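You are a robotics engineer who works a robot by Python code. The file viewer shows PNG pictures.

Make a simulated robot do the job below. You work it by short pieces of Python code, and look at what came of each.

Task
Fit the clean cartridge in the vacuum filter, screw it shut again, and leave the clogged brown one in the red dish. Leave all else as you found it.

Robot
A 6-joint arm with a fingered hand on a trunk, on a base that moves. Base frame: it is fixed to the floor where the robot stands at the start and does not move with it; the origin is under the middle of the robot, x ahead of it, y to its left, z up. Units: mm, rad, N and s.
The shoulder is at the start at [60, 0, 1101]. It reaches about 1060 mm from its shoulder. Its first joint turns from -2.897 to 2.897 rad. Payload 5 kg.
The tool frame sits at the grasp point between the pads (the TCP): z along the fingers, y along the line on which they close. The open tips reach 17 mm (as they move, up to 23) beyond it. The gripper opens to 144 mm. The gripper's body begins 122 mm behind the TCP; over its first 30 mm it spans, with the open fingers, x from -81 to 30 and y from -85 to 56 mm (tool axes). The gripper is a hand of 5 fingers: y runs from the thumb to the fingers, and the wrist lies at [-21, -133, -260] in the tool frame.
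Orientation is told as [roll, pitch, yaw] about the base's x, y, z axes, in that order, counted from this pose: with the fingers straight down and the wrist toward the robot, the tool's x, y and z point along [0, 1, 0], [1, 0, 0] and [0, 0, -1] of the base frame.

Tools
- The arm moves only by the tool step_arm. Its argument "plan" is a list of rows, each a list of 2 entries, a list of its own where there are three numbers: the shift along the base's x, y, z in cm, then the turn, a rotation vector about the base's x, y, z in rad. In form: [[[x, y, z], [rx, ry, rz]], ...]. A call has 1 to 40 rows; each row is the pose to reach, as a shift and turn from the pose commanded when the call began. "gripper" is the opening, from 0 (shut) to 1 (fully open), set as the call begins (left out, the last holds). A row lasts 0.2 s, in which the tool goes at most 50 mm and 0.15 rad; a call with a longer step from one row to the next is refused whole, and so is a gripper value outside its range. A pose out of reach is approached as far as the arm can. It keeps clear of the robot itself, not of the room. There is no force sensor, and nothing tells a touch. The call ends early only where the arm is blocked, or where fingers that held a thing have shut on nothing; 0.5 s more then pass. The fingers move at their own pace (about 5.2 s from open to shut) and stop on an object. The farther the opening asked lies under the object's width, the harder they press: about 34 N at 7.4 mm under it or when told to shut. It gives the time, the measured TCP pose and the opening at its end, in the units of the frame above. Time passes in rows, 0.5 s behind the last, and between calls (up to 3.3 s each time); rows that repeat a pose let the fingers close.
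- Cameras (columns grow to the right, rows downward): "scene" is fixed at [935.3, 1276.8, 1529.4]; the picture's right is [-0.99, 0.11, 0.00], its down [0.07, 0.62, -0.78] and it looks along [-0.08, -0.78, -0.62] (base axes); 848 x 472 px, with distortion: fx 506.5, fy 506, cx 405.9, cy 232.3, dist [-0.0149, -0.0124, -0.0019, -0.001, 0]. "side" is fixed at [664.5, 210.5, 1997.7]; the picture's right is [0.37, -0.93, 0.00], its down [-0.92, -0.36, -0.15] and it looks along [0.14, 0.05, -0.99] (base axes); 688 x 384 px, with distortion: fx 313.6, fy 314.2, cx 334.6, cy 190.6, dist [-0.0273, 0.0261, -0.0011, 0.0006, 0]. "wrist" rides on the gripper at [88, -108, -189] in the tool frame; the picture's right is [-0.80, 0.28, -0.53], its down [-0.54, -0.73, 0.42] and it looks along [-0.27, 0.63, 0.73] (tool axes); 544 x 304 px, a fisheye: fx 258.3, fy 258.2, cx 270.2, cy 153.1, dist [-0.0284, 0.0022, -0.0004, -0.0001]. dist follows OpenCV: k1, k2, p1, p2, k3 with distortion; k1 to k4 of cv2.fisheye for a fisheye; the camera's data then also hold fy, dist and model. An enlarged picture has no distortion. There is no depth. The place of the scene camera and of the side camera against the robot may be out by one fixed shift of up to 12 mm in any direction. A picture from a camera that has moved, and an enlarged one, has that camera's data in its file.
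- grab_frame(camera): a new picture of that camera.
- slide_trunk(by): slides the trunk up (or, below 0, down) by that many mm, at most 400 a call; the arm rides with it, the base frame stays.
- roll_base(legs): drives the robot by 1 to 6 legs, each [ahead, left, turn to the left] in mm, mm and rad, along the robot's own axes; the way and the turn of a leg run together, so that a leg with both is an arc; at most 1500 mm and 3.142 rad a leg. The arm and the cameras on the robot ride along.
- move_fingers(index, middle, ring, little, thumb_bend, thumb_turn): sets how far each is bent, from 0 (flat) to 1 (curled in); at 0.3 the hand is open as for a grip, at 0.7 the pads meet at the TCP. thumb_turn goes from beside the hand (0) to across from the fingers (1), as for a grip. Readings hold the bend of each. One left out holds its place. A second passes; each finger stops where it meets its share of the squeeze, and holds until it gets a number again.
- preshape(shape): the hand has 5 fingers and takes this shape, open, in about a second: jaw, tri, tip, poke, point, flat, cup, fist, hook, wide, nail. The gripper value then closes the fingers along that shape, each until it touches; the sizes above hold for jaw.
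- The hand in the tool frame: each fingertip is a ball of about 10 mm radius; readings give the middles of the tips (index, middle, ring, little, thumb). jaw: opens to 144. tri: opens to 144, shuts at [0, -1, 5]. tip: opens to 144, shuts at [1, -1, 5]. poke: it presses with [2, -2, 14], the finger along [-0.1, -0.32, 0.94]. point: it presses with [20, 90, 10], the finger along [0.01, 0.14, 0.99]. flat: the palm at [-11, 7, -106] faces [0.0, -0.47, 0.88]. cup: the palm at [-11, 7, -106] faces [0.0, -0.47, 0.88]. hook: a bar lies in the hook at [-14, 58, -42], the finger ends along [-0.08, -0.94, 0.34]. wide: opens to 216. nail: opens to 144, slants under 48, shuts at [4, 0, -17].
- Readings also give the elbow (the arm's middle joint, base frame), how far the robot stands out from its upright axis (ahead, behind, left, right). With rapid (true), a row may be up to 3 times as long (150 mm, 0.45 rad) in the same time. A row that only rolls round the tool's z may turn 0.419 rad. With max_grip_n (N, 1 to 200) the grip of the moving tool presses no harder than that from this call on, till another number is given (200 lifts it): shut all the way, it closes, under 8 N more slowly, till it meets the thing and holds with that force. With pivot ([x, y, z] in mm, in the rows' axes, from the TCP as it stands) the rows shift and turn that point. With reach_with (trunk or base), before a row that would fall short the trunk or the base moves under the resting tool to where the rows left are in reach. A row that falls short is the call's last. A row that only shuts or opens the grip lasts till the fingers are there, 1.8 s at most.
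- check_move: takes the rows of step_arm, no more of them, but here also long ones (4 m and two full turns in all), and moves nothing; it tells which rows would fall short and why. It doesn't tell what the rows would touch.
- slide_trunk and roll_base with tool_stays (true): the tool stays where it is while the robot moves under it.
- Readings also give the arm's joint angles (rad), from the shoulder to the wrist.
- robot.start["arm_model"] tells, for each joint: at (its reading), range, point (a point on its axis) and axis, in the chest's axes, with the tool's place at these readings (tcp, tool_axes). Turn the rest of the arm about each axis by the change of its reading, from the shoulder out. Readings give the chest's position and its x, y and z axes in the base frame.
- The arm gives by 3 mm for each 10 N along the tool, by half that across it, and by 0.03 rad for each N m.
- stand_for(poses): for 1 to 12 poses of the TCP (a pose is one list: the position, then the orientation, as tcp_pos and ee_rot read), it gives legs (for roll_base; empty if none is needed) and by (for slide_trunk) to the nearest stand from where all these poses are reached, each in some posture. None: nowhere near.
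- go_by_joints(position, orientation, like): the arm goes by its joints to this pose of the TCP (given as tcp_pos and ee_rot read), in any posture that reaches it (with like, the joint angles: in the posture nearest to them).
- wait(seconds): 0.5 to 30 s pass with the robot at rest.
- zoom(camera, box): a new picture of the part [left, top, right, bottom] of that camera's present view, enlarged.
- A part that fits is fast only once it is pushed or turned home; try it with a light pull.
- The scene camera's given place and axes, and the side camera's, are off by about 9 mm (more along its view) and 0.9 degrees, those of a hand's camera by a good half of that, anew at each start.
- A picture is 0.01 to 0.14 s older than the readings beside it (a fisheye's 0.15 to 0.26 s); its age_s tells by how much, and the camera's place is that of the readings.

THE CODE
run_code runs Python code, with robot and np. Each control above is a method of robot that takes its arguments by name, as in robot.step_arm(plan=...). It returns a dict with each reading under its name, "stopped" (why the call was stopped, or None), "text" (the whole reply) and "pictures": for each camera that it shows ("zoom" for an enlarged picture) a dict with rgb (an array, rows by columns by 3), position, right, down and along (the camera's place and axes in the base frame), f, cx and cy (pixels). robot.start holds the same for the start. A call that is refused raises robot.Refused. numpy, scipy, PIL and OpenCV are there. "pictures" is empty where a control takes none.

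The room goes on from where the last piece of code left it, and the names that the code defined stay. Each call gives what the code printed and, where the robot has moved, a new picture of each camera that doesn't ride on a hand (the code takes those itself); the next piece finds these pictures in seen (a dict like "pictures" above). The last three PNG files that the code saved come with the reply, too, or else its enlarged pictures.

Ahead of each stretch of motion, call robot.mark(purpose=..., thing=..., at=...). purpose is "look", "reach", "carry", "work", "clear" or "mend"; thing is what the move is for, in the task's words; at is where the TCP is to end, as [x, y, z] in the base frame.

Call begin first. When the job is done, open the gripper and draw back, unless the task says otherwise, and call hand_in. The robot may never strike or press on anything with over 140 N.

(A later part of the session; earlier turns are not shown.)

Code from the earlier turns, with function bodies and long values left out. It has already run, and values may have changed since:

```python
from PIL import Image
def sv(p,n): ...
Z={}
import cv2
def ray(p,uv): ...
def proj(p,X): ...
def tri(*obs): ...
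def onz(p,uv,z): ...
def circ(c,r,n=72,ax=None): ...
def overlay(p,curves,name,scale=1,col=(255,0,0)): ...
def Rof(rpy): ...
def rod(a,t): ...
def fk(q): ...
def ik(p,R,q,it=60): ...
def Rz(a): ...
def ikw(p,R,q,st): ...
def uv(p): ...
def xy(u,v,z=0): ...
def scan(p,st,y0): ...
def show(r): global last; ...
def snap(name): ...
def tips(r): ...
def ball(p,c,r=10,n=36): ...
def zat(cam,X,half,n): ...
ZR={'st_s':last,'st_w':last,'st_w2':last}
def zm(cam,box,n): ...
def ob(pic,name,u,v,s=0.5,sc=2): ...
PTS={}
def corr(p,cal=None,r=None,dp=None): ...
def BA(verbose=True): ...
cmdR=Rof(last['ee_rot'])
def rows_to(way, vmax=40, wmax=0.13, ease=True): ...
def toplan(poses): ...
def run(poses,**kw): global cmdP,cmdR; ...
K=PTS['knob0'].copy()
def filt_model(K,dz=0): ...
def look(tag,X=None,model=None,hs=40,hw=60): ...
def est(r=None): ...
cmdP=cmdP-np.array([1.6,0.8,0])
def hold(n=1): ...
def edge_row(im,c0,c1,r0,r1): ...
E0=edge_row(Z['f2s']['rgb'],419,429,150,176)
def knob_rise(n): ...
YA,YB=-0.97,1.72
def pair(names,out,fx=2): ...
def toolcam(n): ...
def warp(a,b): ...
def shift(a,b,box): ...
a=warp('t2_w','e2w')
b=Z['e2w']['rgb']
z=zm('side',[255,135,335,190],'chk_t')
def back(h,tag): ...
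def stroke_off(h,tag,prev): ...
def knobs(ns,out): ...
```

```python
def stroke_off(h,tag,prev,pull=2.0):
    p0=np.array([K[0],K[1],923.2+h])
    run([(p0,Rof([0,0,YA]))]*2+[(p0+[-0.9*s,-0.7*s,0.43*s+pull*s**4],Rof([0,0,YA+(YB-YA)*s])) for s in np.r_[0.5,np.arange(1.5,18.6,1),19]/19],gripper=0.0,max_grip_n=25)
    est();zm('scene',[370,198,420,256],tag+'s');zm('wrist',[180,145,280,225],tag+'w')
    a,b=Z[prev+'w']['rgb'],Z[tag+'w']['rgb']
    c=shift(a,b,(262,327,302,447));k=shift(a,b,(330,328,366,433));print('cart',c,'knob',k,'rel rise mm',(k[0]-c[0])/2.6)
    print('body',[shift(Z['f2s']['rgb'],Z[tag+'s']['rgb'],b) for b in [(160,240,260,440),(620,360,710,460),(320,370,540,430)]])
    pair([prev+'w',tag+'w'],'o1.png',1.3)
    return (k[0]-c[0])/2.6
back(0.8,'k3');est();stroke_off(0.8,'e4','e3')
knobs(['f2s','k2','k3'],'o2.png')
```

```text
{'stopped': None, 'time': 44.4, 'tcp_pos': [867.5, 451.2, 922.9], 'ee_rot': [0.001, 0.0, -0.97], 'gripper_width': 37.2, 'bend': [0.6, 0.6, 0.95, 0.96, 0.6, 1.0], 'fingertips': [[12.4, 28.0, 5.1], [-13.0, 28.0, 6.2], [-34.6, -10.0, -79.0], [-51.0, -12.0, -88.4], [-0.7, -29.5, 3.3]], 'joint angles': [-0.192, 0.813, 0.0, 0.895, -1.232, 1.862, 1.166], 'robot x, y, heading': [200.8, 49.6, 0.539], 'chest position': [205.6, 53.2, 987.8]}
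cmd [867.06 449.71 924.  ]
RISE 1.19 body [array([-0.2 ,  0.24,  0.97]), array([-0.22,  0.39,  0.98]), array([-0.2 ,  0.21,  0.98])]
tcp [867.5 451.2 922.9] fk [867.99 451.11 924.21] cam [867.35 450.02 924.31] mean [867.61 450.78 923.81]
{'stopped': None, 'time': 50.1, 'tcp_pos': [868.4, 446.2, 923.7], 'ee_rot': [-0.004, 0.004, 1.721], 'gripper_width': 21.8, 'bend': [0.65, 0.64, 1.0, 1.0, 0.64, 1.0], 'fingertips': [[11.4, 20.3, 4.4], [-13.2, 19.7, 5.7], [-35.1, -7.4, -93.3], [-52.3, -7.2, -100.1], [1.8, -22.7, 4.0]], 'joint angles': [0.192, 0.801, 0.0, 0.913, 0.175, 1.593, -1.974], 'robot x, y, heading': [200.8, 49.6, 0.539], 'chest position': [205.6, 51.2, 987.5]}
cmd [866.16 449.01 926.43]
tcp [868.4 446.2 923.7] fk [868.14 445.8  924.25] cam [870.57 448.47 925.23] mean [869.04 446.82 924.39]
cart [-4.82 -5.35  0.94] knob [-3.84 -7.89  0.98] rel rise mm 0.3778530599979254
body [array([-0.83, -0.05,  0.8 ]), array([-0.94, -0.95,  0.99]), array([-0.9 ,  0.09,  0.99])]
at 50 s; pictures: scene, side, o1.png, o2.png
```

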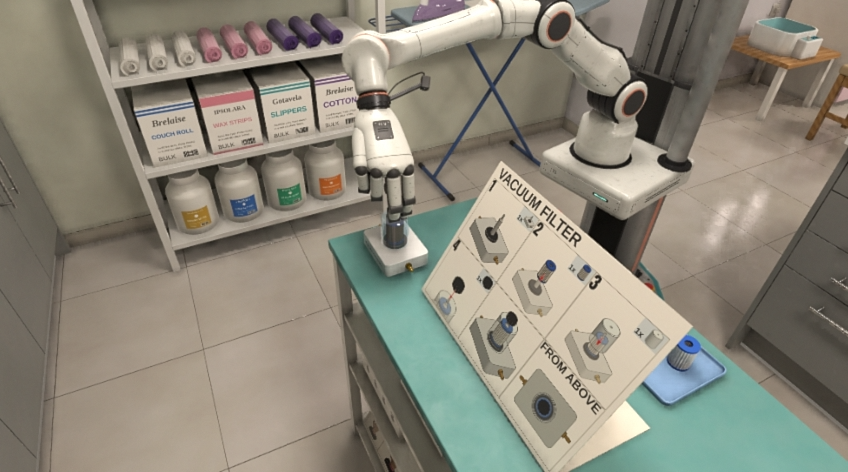

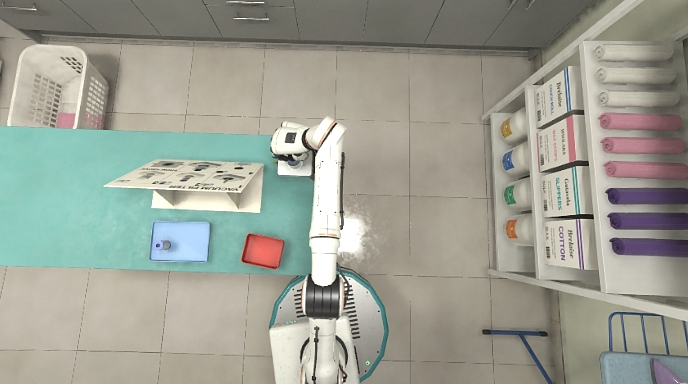

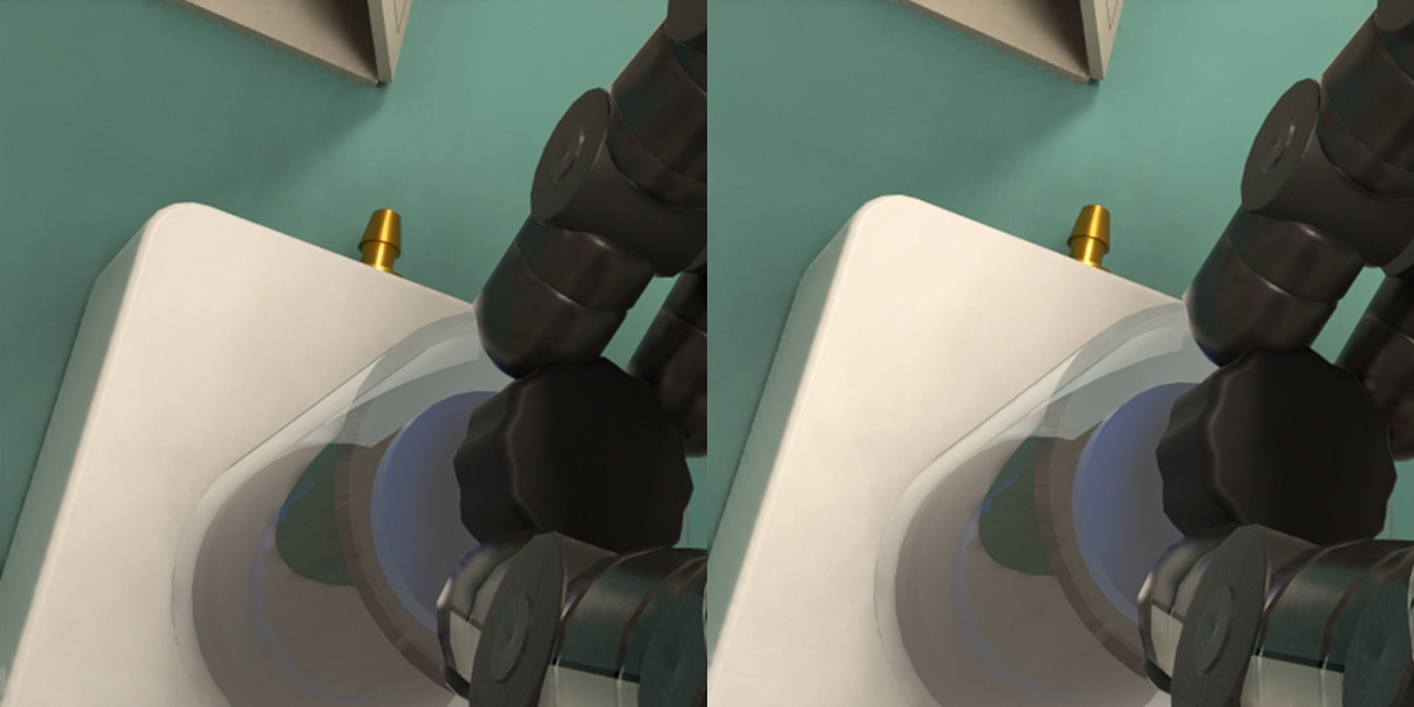

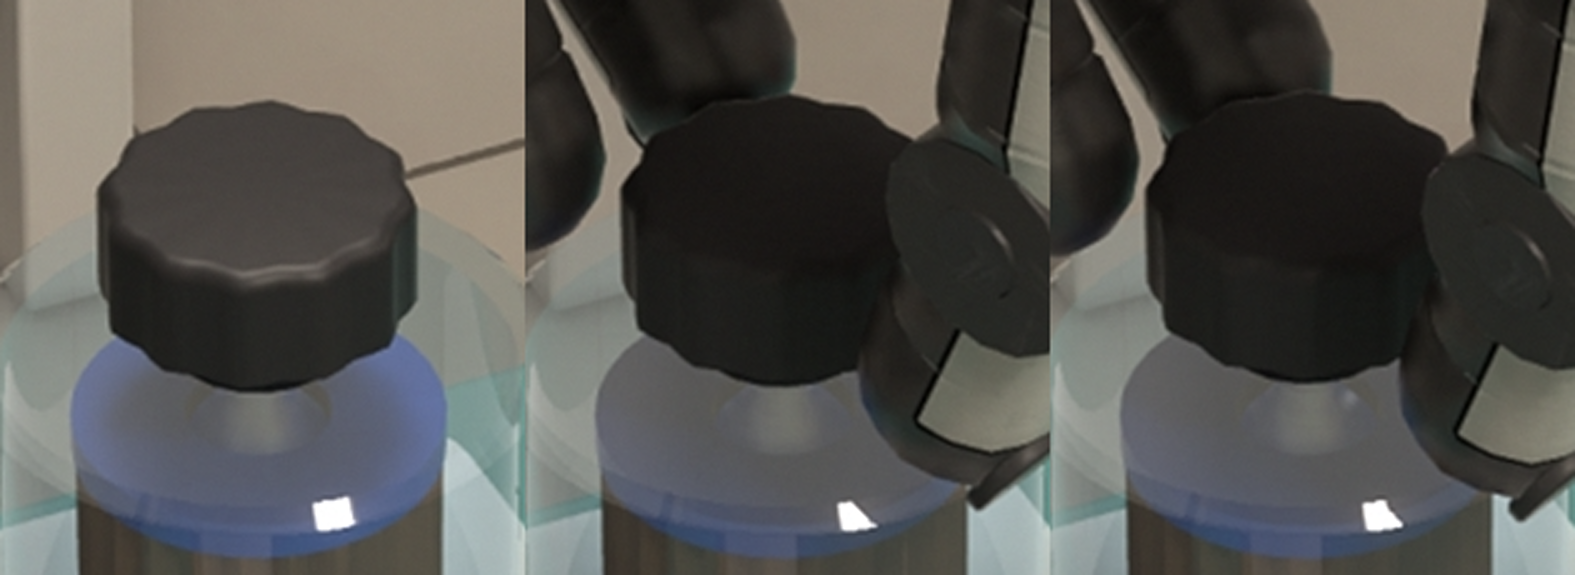

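```python
n=4
while n<7:
    h=0.43*n-0.4
    back(h,f'k{n}');est()
    if knob_rise(f'k{n}')-knob_rise(f'k{n-1}')<0.2: print('no more rise');break
    d=stroke_off(h,f'e{n+1}',f'e{n}');n+=1
    if d>0.8 or d<0.1: break
print(n);knobs([k for k in [f'k{i}' for i in range(3,9)] if k in Z][-3:],'o2.png')
```

```text
{'stopped': None, 'time': 55.4, 'tcp_pos': [867.4, 449.8, 925.5], 'ee_rot': [0.006, 0.002, -0.969], 'gripper_width': 38.4, 'bend': [0.6, 0.6, 0.95, 0.96, 0.59, 1.0], 'fingertips': [[12.1, 28.7, 4.7], [-12.4, 29.5, 5.1], [-34.4, -10.2, -78.8], [-52.1, -11.7, -88.9], [-0.6, -30.1, 4.1]], 'joint angles': [-0.19, 0.806, 0.0, 0.902, -1.227, 1.857, 1.171], 'robot x, y, heading': [200.8, 49.6, 0.539], 'chest position': [205.4, 52.1, 988.1]}
cmd [867.06 449.71 924.52]
RISE 1.53 body [array([-0.69, -0.03,  0.95]), array([0.16, 0.63, 0.98]), array([-0.57,  0.23,  0.97])]
tcp [867.4 449.8 925.5] fk [867.76 449.05 926.23] cam [866.95 449.95 924.35] mean [867.37 449.6  925.36]
{'stopped': None, 'time': 61.0, 'tcp_pos': [868.0, 445.9, 924.9], 'ee_rot': [-0.005, 0.007, 1.721], 'gripper_width': 24.0, 'bend': [0.65, 0.64, 1.0, 1.0, 0.64, 1.0], 'fingertips': [[11.8, 21.1, 5.0], [-12.4, 21.0, 4.7], [-36.1, -5.8, -92.7], [-52.2, -7.5, -99.3], [-0.1, -22.0, 3.7]], 'joint angles': [0.192, 0.794, 0.0, 0.922, 0.176, 1.588, -1.974], 'robot x, y, heading': [200.8, 49.7, 0.539], 'chest position': [204.5, 52.5, 986.8]}
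cmd [866.16 449.01 926.95]
tcp [868.  445.9 924.9] fk [866.31 446.39 924.42] cam [870.04 446.85 926.5 ] mean [868.12 446.38 925.27]
cart [2.3  0.46 0.92] knob [3.13 0.41 0.96] rel rise mm 0.3224812218776116
body [array([-0.94,  0.11,  0.81]), array([0.06, 0.73, 0.99]), array([-0.74,  0.27,  0.98])]
{'stopped': None, 'time': 66.2, 'tcp_pos': [867.6, 449.5, 925.6], 'ee_rot': [0.003, 0.005, -0.972], 'gripper_width': 36.5, 'bend': [0.6, 0.6, 0.95, 0.96, 0.6, 1.0], 'fingertips': [[12.1, 28.6, 6.6], [-12.7, 27.1, 5.9], [-34.9, -9.7, -78.3], [-51.6, -12.5, -87.8], [1.0, -29.2, 3.7]], 'joint angles': [-0.188, 0.81, 0.0, 0.895, -1.227, 1.862, 1.166], 'robot x, y, heading': [200.8, 49.6, 0.539], 'chest position': [205.2, 52.9, 987.6]}
cmd [867.06 449.71 924.95]
RISE 1.9 body [array([-0.95,  0.23,  0.96]), array([0.03, 0.82, 0.99]), array([-0.74,  0.29,  0.97])]
tcp [867.6 449.5 925.6] fk [868.27 449.4  925.52] cam [867.05 449.03 924.3 ] mean [867.64 449.31 925.14]
{'stopped': None, 'time': 71.7, 'tcp_pos': [868.2, 446.7, 924.5], 'ee_rot': [-0.007, 0.0, 1.719], 'gripper_width': 23.0, 'bend': [0.65, 0.65, 1.0, 1.0, 0.63, 1.0], 'fingertips': [[12.9, 19.7, 4.6], [-12.7, 19.9, 4.6], [-35.0, -7.3, -92.6], [-52.3, -7.8, -100.5], [0.6, -21.4, 4.2]], 'joint angles': [0.192, 0.794, 0.0, 0.923, 0.183, 1.583, -1.974], 'robot x, y, heading': [200.7, 49.6, 0.539], 'chest position': [204.9, 52.3, 988.2]}
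cmd [866.16 449.01 927.38]
tcp [868.2 446.7 924.5] fk [867.3  447.59 926.01] cam [870.45 449.55 926.33] mean [868.65 447.95 925.61]
cart [-4.53  0.99  0.96] knob [-2.28  1.92  0.97] rel rise mm 0.8645243254991678
body [array([-1.17,  0.36,  0.8 ]), array([-0.03,  0.86,  0.99]), array([-0.93,  0.32,  0.97])]
6
at 72 s; pictures: scene, side, o1.png, o2.png
```

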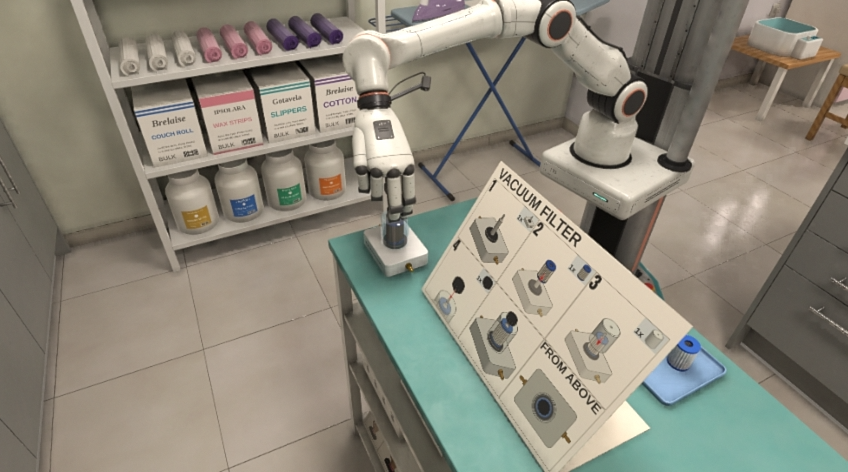

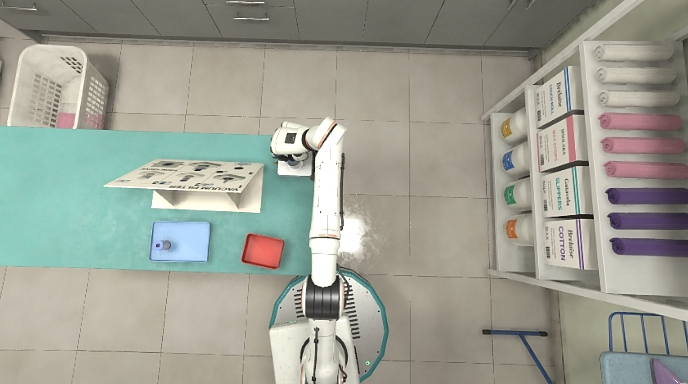

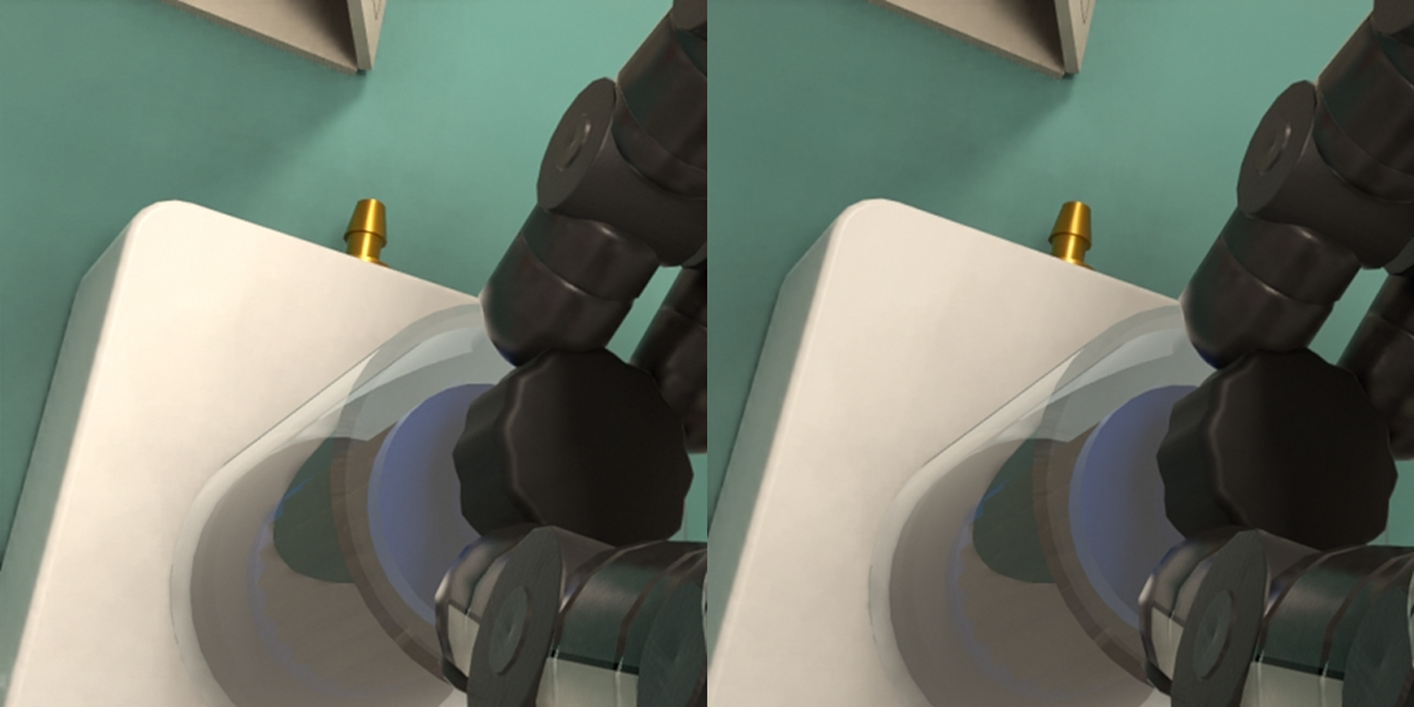

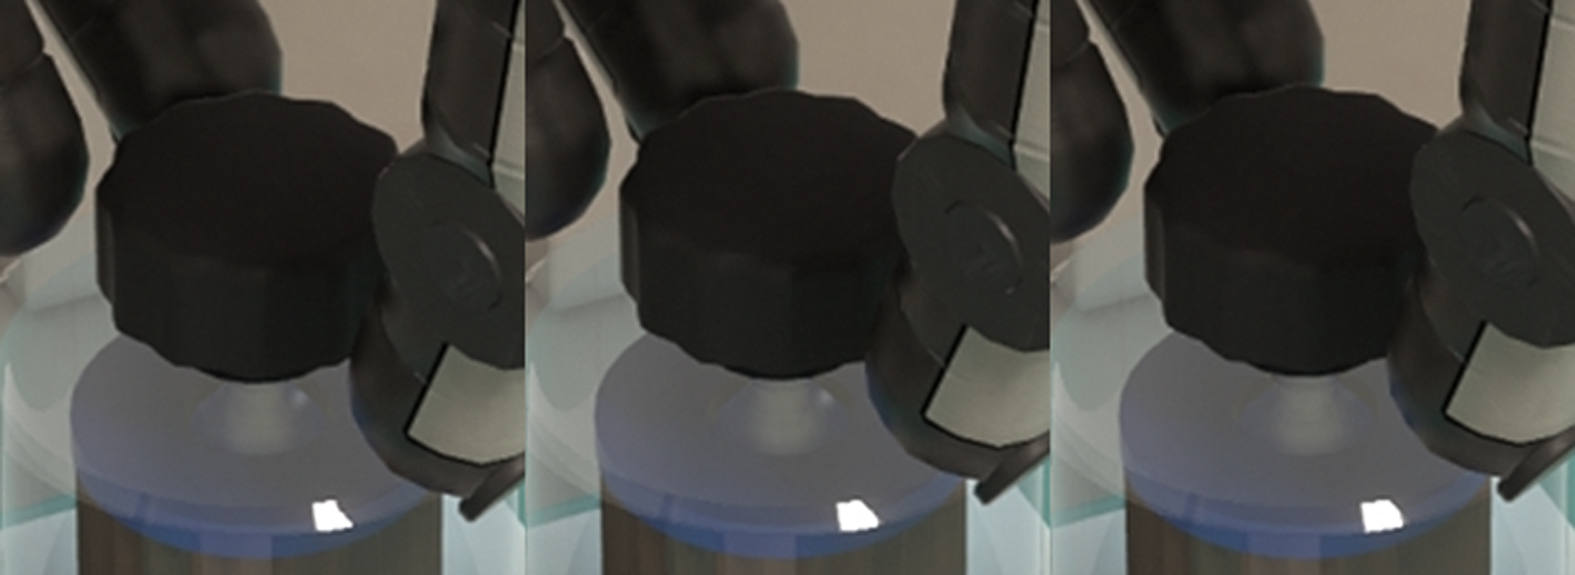

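```python
def cmpw(prev,tag):
    est();zm('scene',[370,198,420,256],tag+'s');zm('wrist',[180,145,280,225],tag+'w')
    a,b=Z[prev+'w']['rgb'],Z[tag+'w']['rgb']
    c=shift(a,b,(262,327,302,447));k=shift(a,b,(335,328,371,433));print('cart',c,'knob',k,'rel rise mm',(k[0]-c[0])/2.6)
    print('body',[shift(Z['f2s']['rgb'],Z[tag+'s']['rgb'],b) for b in [(160,240,260,440),(620,360,710,460),(320,370,540,430)]])
    print('finger',shift(Z[prev+'s']['rgb'],Z[tag+'s']['rgb'],(370,20,560,130)))
    pair([prev+'w',tag+'w'],'o1.png',1.3)
run([(cmdP+[0,0,1.25],cmdR),(cmdP+[0,0,2.5],cmdR)]);cmpw('e6','p6')
```

```text
{'stopped': None, 'time': 72.3, 'tcp_pos': [868.5, 446.8, 924.9], 'ee_rot': [-0.003, 0.002, 1.716], 'gripper_width': 23.3, 'bend': [0.65, 0.65, 1.0, 1.0, 0.63, 1.0], 'fingertips': [[12.9, 19.7, 4.6], [-12.7, 19.9, 4.6], [-35.0, -7.3, -92.6], [-52.3, -7.8, -100.5], [-0.1, -21.5, 3.6]], 'joint angles': [0.194, 0.796, 0.0, 0.918, 0.18, 1.588, -1.97], 'robot x, y, heading': [200.8, 49.7, 0.539], 'chest position': [205.0, 52.4, 988.1]}
cmd [866.16 449.01 929.88]
tcp [868.5 446.8 924.9] fk [868.   446.43 926.42] cam [870.33 447.35 925.05] mean [868.94 446.86 925.46]
cart [0.93 1.65 0.93] knob [-0.1   0.81  0.99] rel rise mm -0.395155784029227
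body [array([-1.05,  0.56,  0.79]), array([-1.2 , -0.63,  0.99]), array([-1.41,  0.19,  0.98])]
finger [-2.15 -1.49  0.95]
at 72 s; pictures: scene, side, o1.png
```

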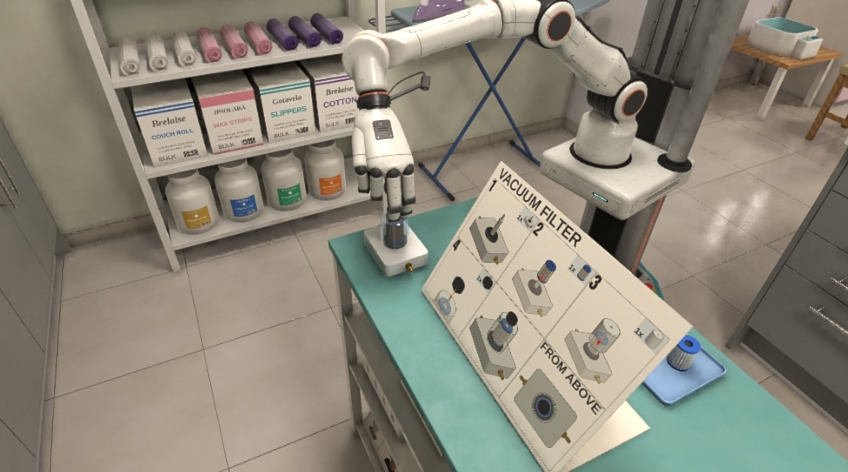

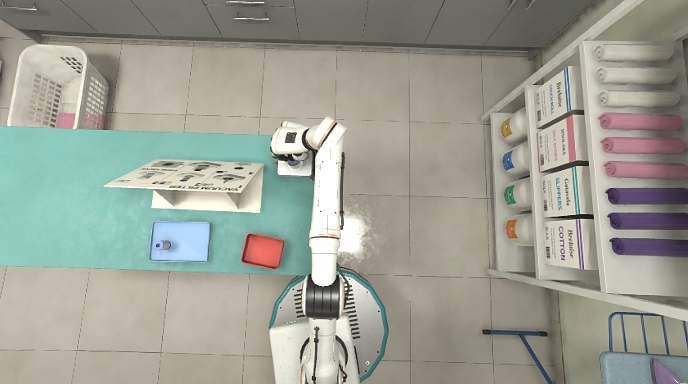

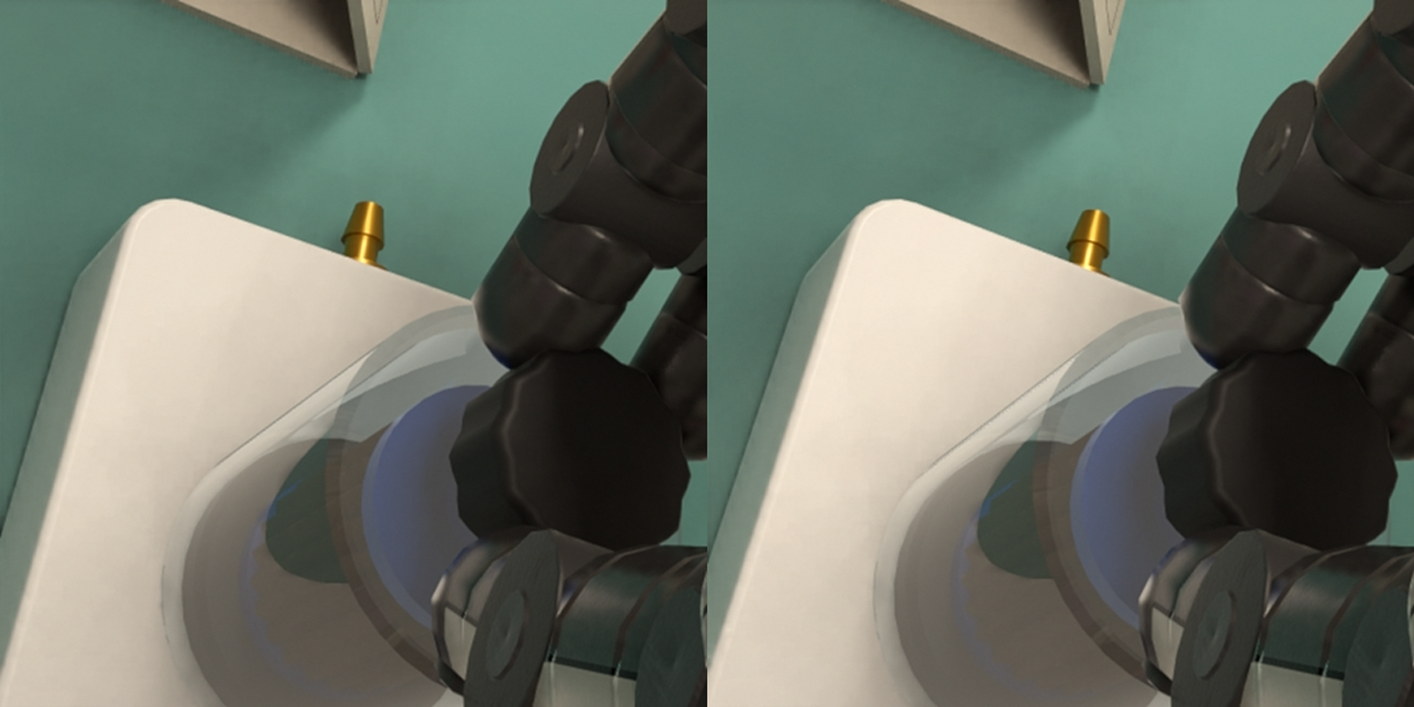

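```python
def back(h,tag):
    p=np.array([cmdP[0],cmdP[1],923.4+h])
    pre=[(p,cmdR.copy())]*3
    n_=19;rows=[(p+(np.array([K[0],K[1],923.2+h])-p)*s,Rof([0,0,YB+(YA-YB)*s])) for s in np.arange(1,n_+1)/n_]
    run(pre+rows,gripper=0.26)
    zm('scene',[370,198,420,256],tag)
    print('RISE',knob_rise(tag),'body',[shift(Z['f2s']['rgb'],Z[tag]['rgb'],b) for b in [(160,240,260,440),(620,360,710,460),(320,370,540,430)]])
def show(r):
    global last
    last=r
    print({k:r[k] for k in ['stopped','time','tcp_pos','ee_rot','gripper_width'] if k in r},[r['fingertips'][i] for i in (0,1,4)],r['chest position'][2])
while n<9:
    h=0.43*n-0.4
    back(h,f'k{n}');est()
    if knob_rise(f'k{n}')-knob_rise(f'k{n-1}')<0.15: print('no more rise');break
    d=stroke_off(h,f'e{n+1}',f'e{n}',pull=3.2);n+=1
    if d>1.2 or d<-0.2 or est()[2]>cmdP[2]-1.2: break
print(n);knobs([k for k in [f'k{i}' for i in range(3,19)] if k in Z][-3:],'o2.png')
```

```text
{'stopped': None, 'time': 77.2, 'tcp_pos': [868.0, 450.3, 925.8], 'ee_rot': [0.005, 0.0, -0.972], 'gripper_width': 37.2} [[11.4, 28.8, 6.1], [-12.8, 28.7, 5.6], [0.3, -29.6, 4.8]] 987.1
cmd [867.06 449.71 925.38]
RISE 2.34 body [array([-1.01,  0.7 ,  0.96]), array([-0.12,  0.98,  0.98]), array([-1.09,  0.36,  0.96])]
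tcp [868.  450.3 925.8] fk [867.14 450.93 924.48] cam [866.49 450.27 925.26] mean [867.21 450.5  925.18]
{'stopped': None, 'time': 82.8, 'tcp_pos': [868.0, 446.2, 926.6], 'ee_rot': [-0.007, 0.006, 1.716], 'gripper_width': 22.6} [[12.6, 20.9, 4.6], [-12.8, 20.6, 5.8], [0.0, -21.4, 4.2]] 987.4
cmd [866.16 449.01 929.01]
tcp [868.  446.2 926.6] fk [869.13 446.2  926.31] cam [871.77 448.32 926.28] mean [869.63 446.91 926.4 ]
cart [-0.72 -1.74  0.96] knob [-0.98 -3.51  0.97] rel rise mm -0.0970882514061836
body [array([-5.39,  1.44,  0.74]), array([-3.04, -1.77,  0.96]), array([-4.23,  0.11,  0.98])]
tcp [868.  446.2 926.6] fk [869.13 446.2  926.31] cam [871.77 448.32 926.28] mean [869.63 446.91 926.4 ]
{'stopped': None, 'time': 87.6, 'tcp_pos': [867.2, 450.9, 925.3], 'ee_rot': [-0.003, -0.001, -0.973], 'gripper_width': 38.9} [[12.6, 28.3, 5.9], [-13.3, 29.3, 4.5], [-0.6, -29.9, 3.6]] 987.7
cmd [867.06 449.71 925.81]
RISE 2.81 body [array([-5.22,  1.96,  0.89]), array([-3.08, -1.65,  0.95]), array([-4.32,  0.18,  0.98])]
tcp [867.2 450.9 925.3] fk [866.51 450.62 926.08] cam [867.12 450.09 926.48] mean [866.94 450.54 925.95]
{'stopped': None, 'time': 93.2, 'tcp_pos': [868.7, 448.9, 926.2], 'ee_rot': [-0.009, -0.001, 1.72], 'gripper_width': 20.2} [[13.1, 18.4, 5.8], [-13.6, 19.7, 6.2], [0.3, -22.5, 4.1]] 987.5
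cmd [866.16 449.01 929.44]
tcp [868.7 448.9 926.2] fk [869.1  448.08 927.04] cam [871.67 450.56 928.22] mean [869.82 449.18 927.15]
cart [-2.2   3.74  0.95] knob [-1.97  3.73  0.98] rel rise mm 0.08874120119099434
body [array([-11.25,   7.88,   0.56]), array([-0.96,  1.7 ,  0.8 ]), array([-7.  ,  4.25,  0.96])]
tcp [868.7 448.9 926.2] fk [869.1  448.08 927.04] cam [871.67 450.56 928.22] mean [869.82 449.18 927.15]
{'stopped': None, 'time': 98.0, 'tcp_pos': [868.6, 451.7, 926.9], 'ee_rot': [0.007, 0.001, -0.969], 'gripper_width': 38.7} [[13.1, 28.4, 5.9], [-13.4, 29.4, 5.6], [0.7, -30.0, 4.2]] 987.5
cmd [867.06 449.71 926.24]
RISE 1.88 body [array([-11.63,   9.13,   0.69]), array([-1.88,  0.85,  0.8 ]), array([-7.66,  4.93,  0.97])]
tcp [868.6 451.7 926.9] fk [868.94 450.38 926.34] cam [868.11 450.2  927.37] mean [868.55 450.76 926.87]
no more rise
8
at 98 s; pictures: scene, side, o1.png, o2.png
```

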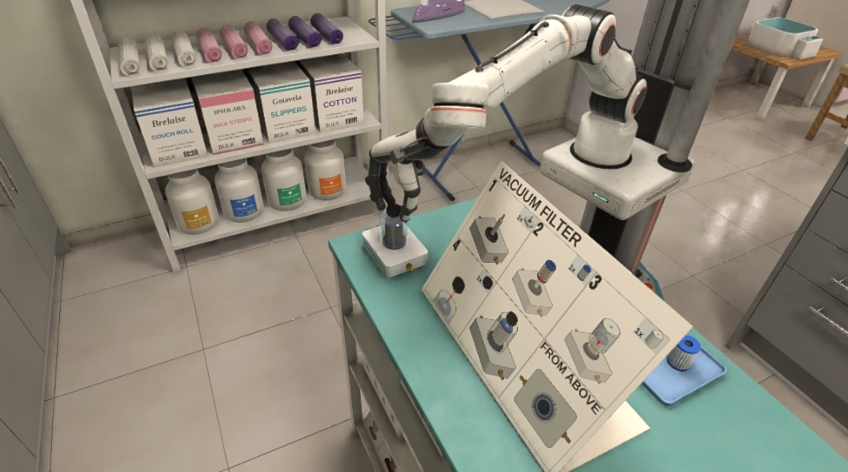

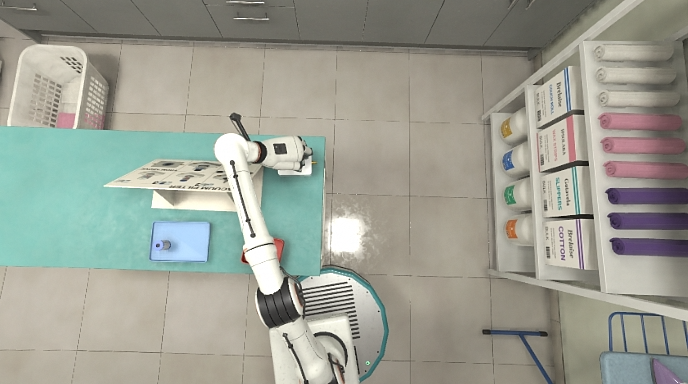

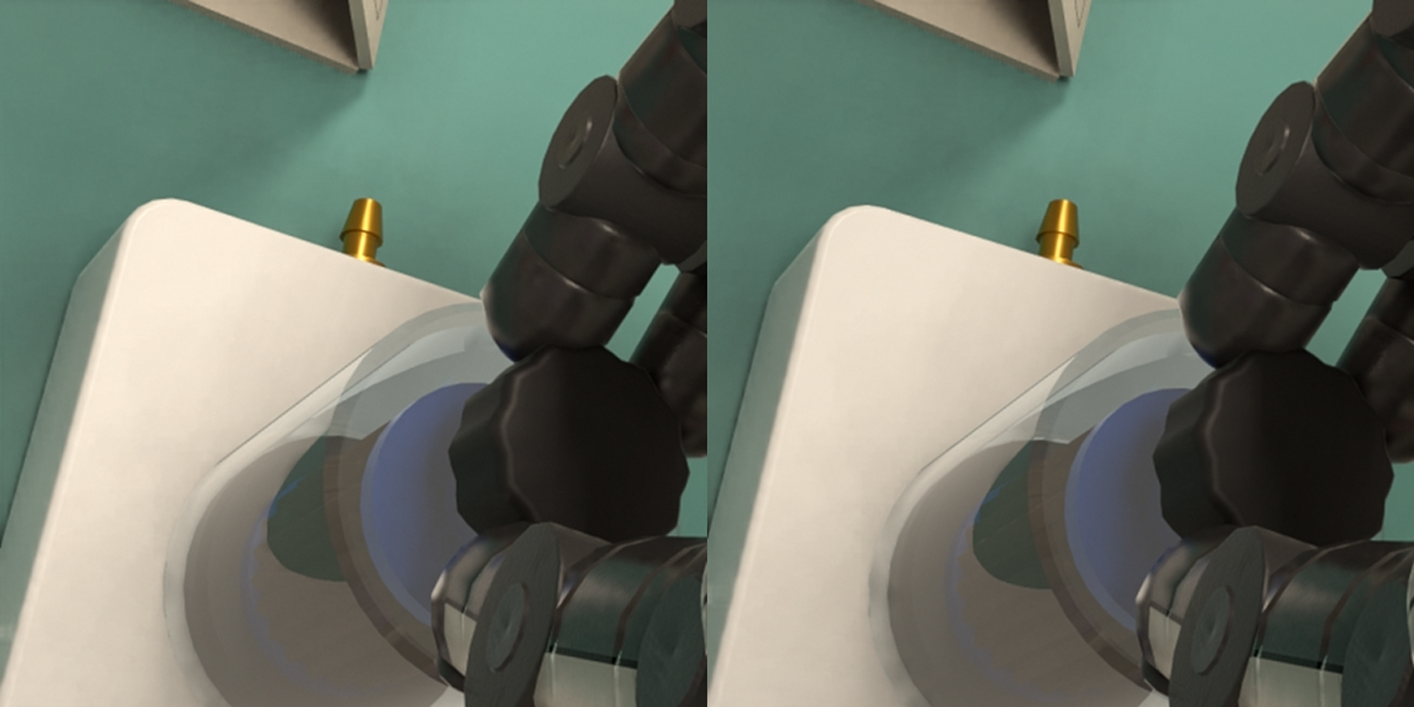

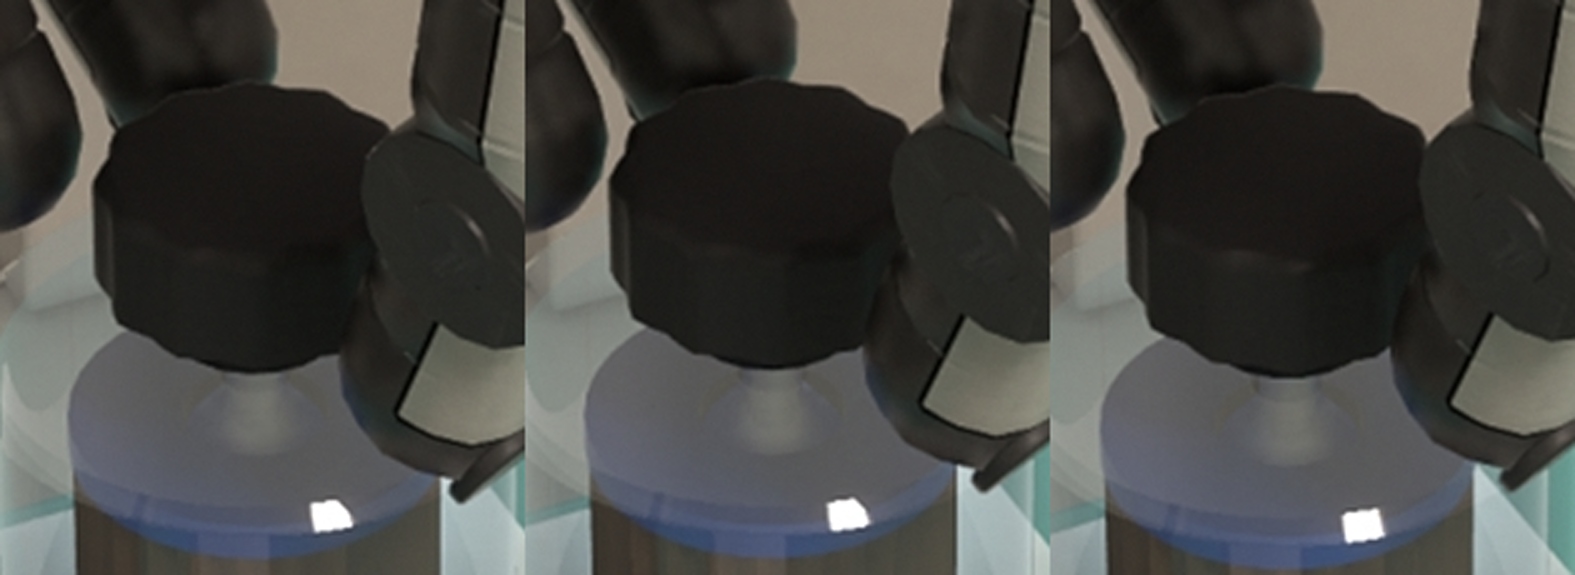

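```python
def shift(a,b,box,m=14):
    l,t,r,bt=box;g=lambda im:cv2.GaussianBlur(cv2.cvtColor(im,cv2.COLOR_RGB2GRAY).astype(np.float32),(0,0),1)
    gm=lambda im:np.hypot(cv2.Sobel(np.log(g(im)+10),cv2.CV_32F,1,0),cv2.Sobel(np.log(g(im)+10),cv2.CV_32F,0,1))
    A=gm(a)[t:bt,l:r];B=cv2.copyMakeBorder(gm(b),m,m,m,m,0)[t:bt+2*m,l:r+2*m]
    c=cv2.matchTemplate(B,A,cv2.TM_CCOEFF_NORMED);j,i=np.unravel_index(c.argmax(),c.shape);j=min(max(j,1),2*m-1);i=min(max(i,1),2*m-1)
    sp=lambda a,b,c:0.5*(a-c)/(a-2*b+c)
    return np.array([i-m+sp(*c[j,i-1:i+2]),j-m+sp(*c[j-1:j+2,i]),c.max()])
K0=PTS['knob0'].copy()
def body(tag):
    s=shift(Z['f2s']['rgb'],Z[tag]['rgb'],(320,370,540,430),30);z=corr('f2s');X=K0-[0,0,85]
    d=onz(z,proj(z,X)[0]+s[:2],X[2])-X
    c=int(round(s[0]));r=int(round(s[1]))
    rise=(E0+s[1]-edge_row(Z[tag]['rgb'],419+c,429+c,125+r,176+r))*0.304
    return K0+d,rise
for i in range(1,9): print(i,body(f'k{i}'))
K,rise=body('k8')
BIAS=np.array([-0.7,-0.8,0])
def back(h,tag):
    global K,rise
    p=np.array([cmdP[0],cmdP[1],923.4+h])
    rows=[(p+(np.array([K[0],K[1],923.2+h])+BIAS-p)*s,Rof([0,0,YB+(YA-YB)*s])) for s in np.arange(1,20)/19]
    run([(p,cmdR.copy())]*3+rows,gripper=0.26)
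    zm('scene',[370,198,420,256],tag);K,rise=body(tag);print('K',K,'RISE',rise)
def stroke_off(h,tag,prev,pull=2.8):
    p0=np.array([K[0],K[1],923.2+h])+BIAS
    rows=[(p0+[-0.9*s,-0.7*s,0.43*s],Rof([0,0,YA+(YB-YA)*s])) for s in np.r_[0.5,np.arange(1.5,18.6,1),19]/19]
    run([(p0,Rof([0,0,YA]))]*4+rows+[(rows[-1][0]+[0,0,pull*k],rows[-1][1]) for k in (0.4,1)],gripper=0.0,max_grip_n=25)
    e=est();zm('scene',[370,198,420,256],tag+'s');zm('wrist',[180,145,280,225],tag+'w')
    a,b=Z[prev+'w']['rgb'],Z[tag+'w']['rgb']
    c=shift(a,b,(262,327,302,447));k=shift(a,b,(335,328,371,433));print('rel rise mm',(k[0]-c[0])/2.6,'lag',cmdP[2]-e[2],'body',body(tag+'s')[0])
    pair([prev+'w',tag+'w'],'o1.png',1.3)
    return (k[0]-c[0])/2.6,cmdP[2]-e[2]
d,lag=stroke_off(0.43*n-0.4,f'e{n+1}',f'e{n}');n+=1
```

```text
1 (array([867.08, 449.75, 923.34]), np.float64(0.32918024463449364))
2 (array([867.1 , 449.77, 923.34]), np.float64(0.724762707681467))
3 (array([867.12, 449.79, 923.34]), np.float64(1.2513443904306032))
4 (array([867.22, 449.79, 923.34]), np.float64(1.5924977227665102))
5 (array([867.26, 449.81, 923.34]), np.float64(1.9832269148398218))
6 (array([867.36, 449.83, 923.34]), np.float64(2.436570536050133))
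7 (array([868.19, 449.69, 923.34]), np.float64(2.878062833483581))
8 (array([869.2 , 451.53, 923.34]), np.float64(3.2168136204729403))
{'stopped': None, 'time': 103.4, 'tcp_pos': [869.7, 448.4, 926.2], 'ee_rot': [-0.005, -0.001, 1.718], 'gripper_width': 21.9} [[12.6, 20.5, 5.7], [-13.2, 20.0, 4.9], [1.7, -23.2, 3.4]] 989.1
cmd [867.6  450.03 929.47]
tcp [869.7 448.4 926.2] fk [870.35 449.33 928.29] cam [872.08 450.31 927.26] mean [870.71 449.35 927.25]
rel rise mm 0.35642958461092067 lag 2.2218627519383745 body [869.21 451.55 923.34]
at 103 s; pictures: scene, side, o1.png
```

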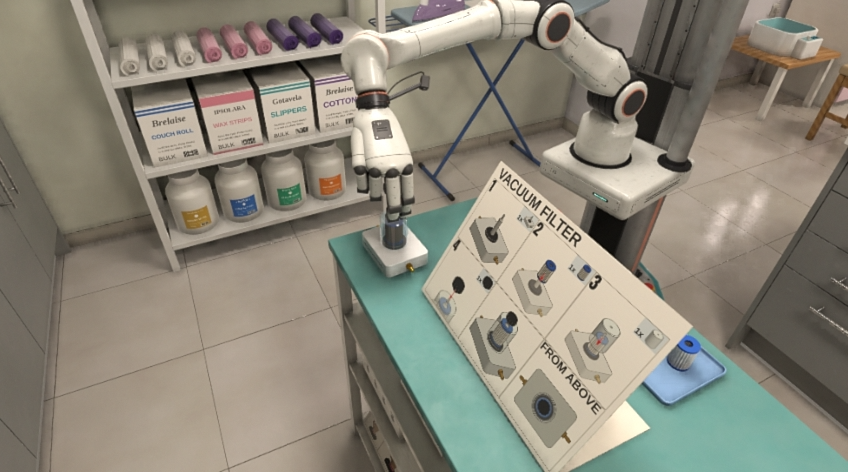

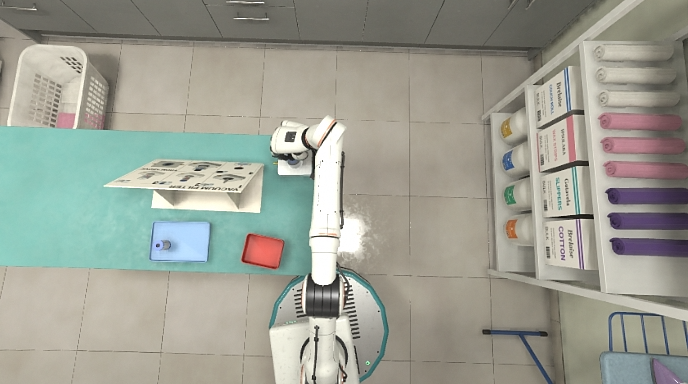

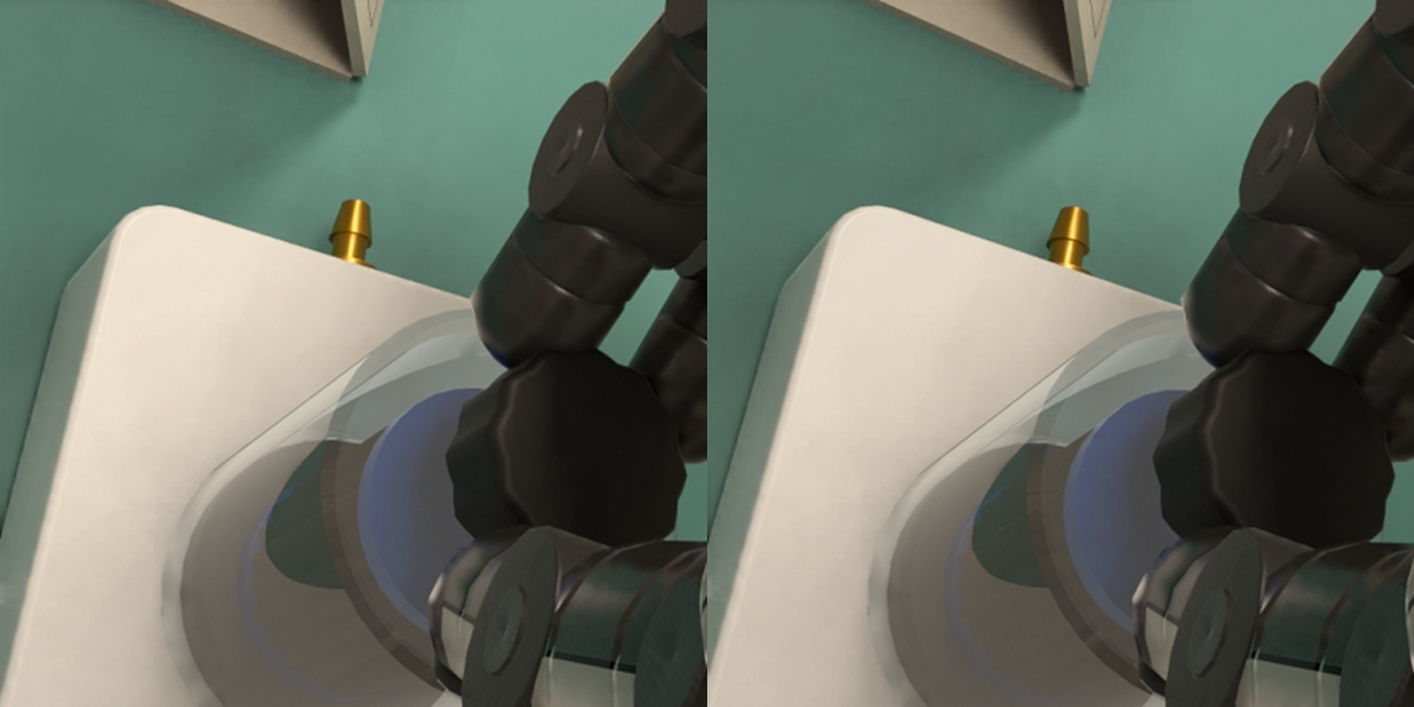

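```python
def more(nmax):
    global n
    while n<nmax:
        h=0.41*n-0.2;r0=rise;Kp=K.copy()
        back(h,f'k{n}')
        if rise-r0<0.15 or np.linalg.norm(K-Kp)>1.5: print('no more rise or shifted');break
        d,lag=stroke_off(h,f'e{n+1}',f'e{n}');n+=1
        if d>1.2 or d<-0.5 or lag<0.8: break
    print(n);knobs([k for k in [f'k{i}' for i in range(3,29)] if k in Z][-3:],'o2.png')
more(13)
```

```text
{'stopped': None, 'time': 108.3, 'tcp_pos': [867.0, 451.1, 925.9], 'ee_rot': [0.001, 0.005, -0.964], 'gripper_width': 38.7} [[12.4, 29.2, 5.1], [-11.8, 29.5, 6.2], [-0.4, -30.4, 3.2]] 988.9
cmd [868.5  450.73 926.69]
K [869.2  451.55 923.34] RISE 3.67739781977955
{'stopped': None, 'time': 114.8, 'tcp_pos': [870.5, 448.9, 929.0], 'ee_rot': [-0.002, -0.001, 1.723], 'gripper_width': 22.6} [[11.6, 20.7, 4.5], [-13.2, 19.8, 5.1], [-0.4, -21.6, 4.0]] 988.1
cmd [867.6  450.05 929.92]
tcp [870.5 448.9 929. ] fk [870.46 447.73 930.58] cam [871.92 450.48 931.09] mean [870.96 449.04 930.22]
rel rise mm 2.913178474857257 lag -0.3013109199973769 body [869.21 451.56 923.34]
10
at 115 s; pictures: scene, side, o1.png, o2.png
```

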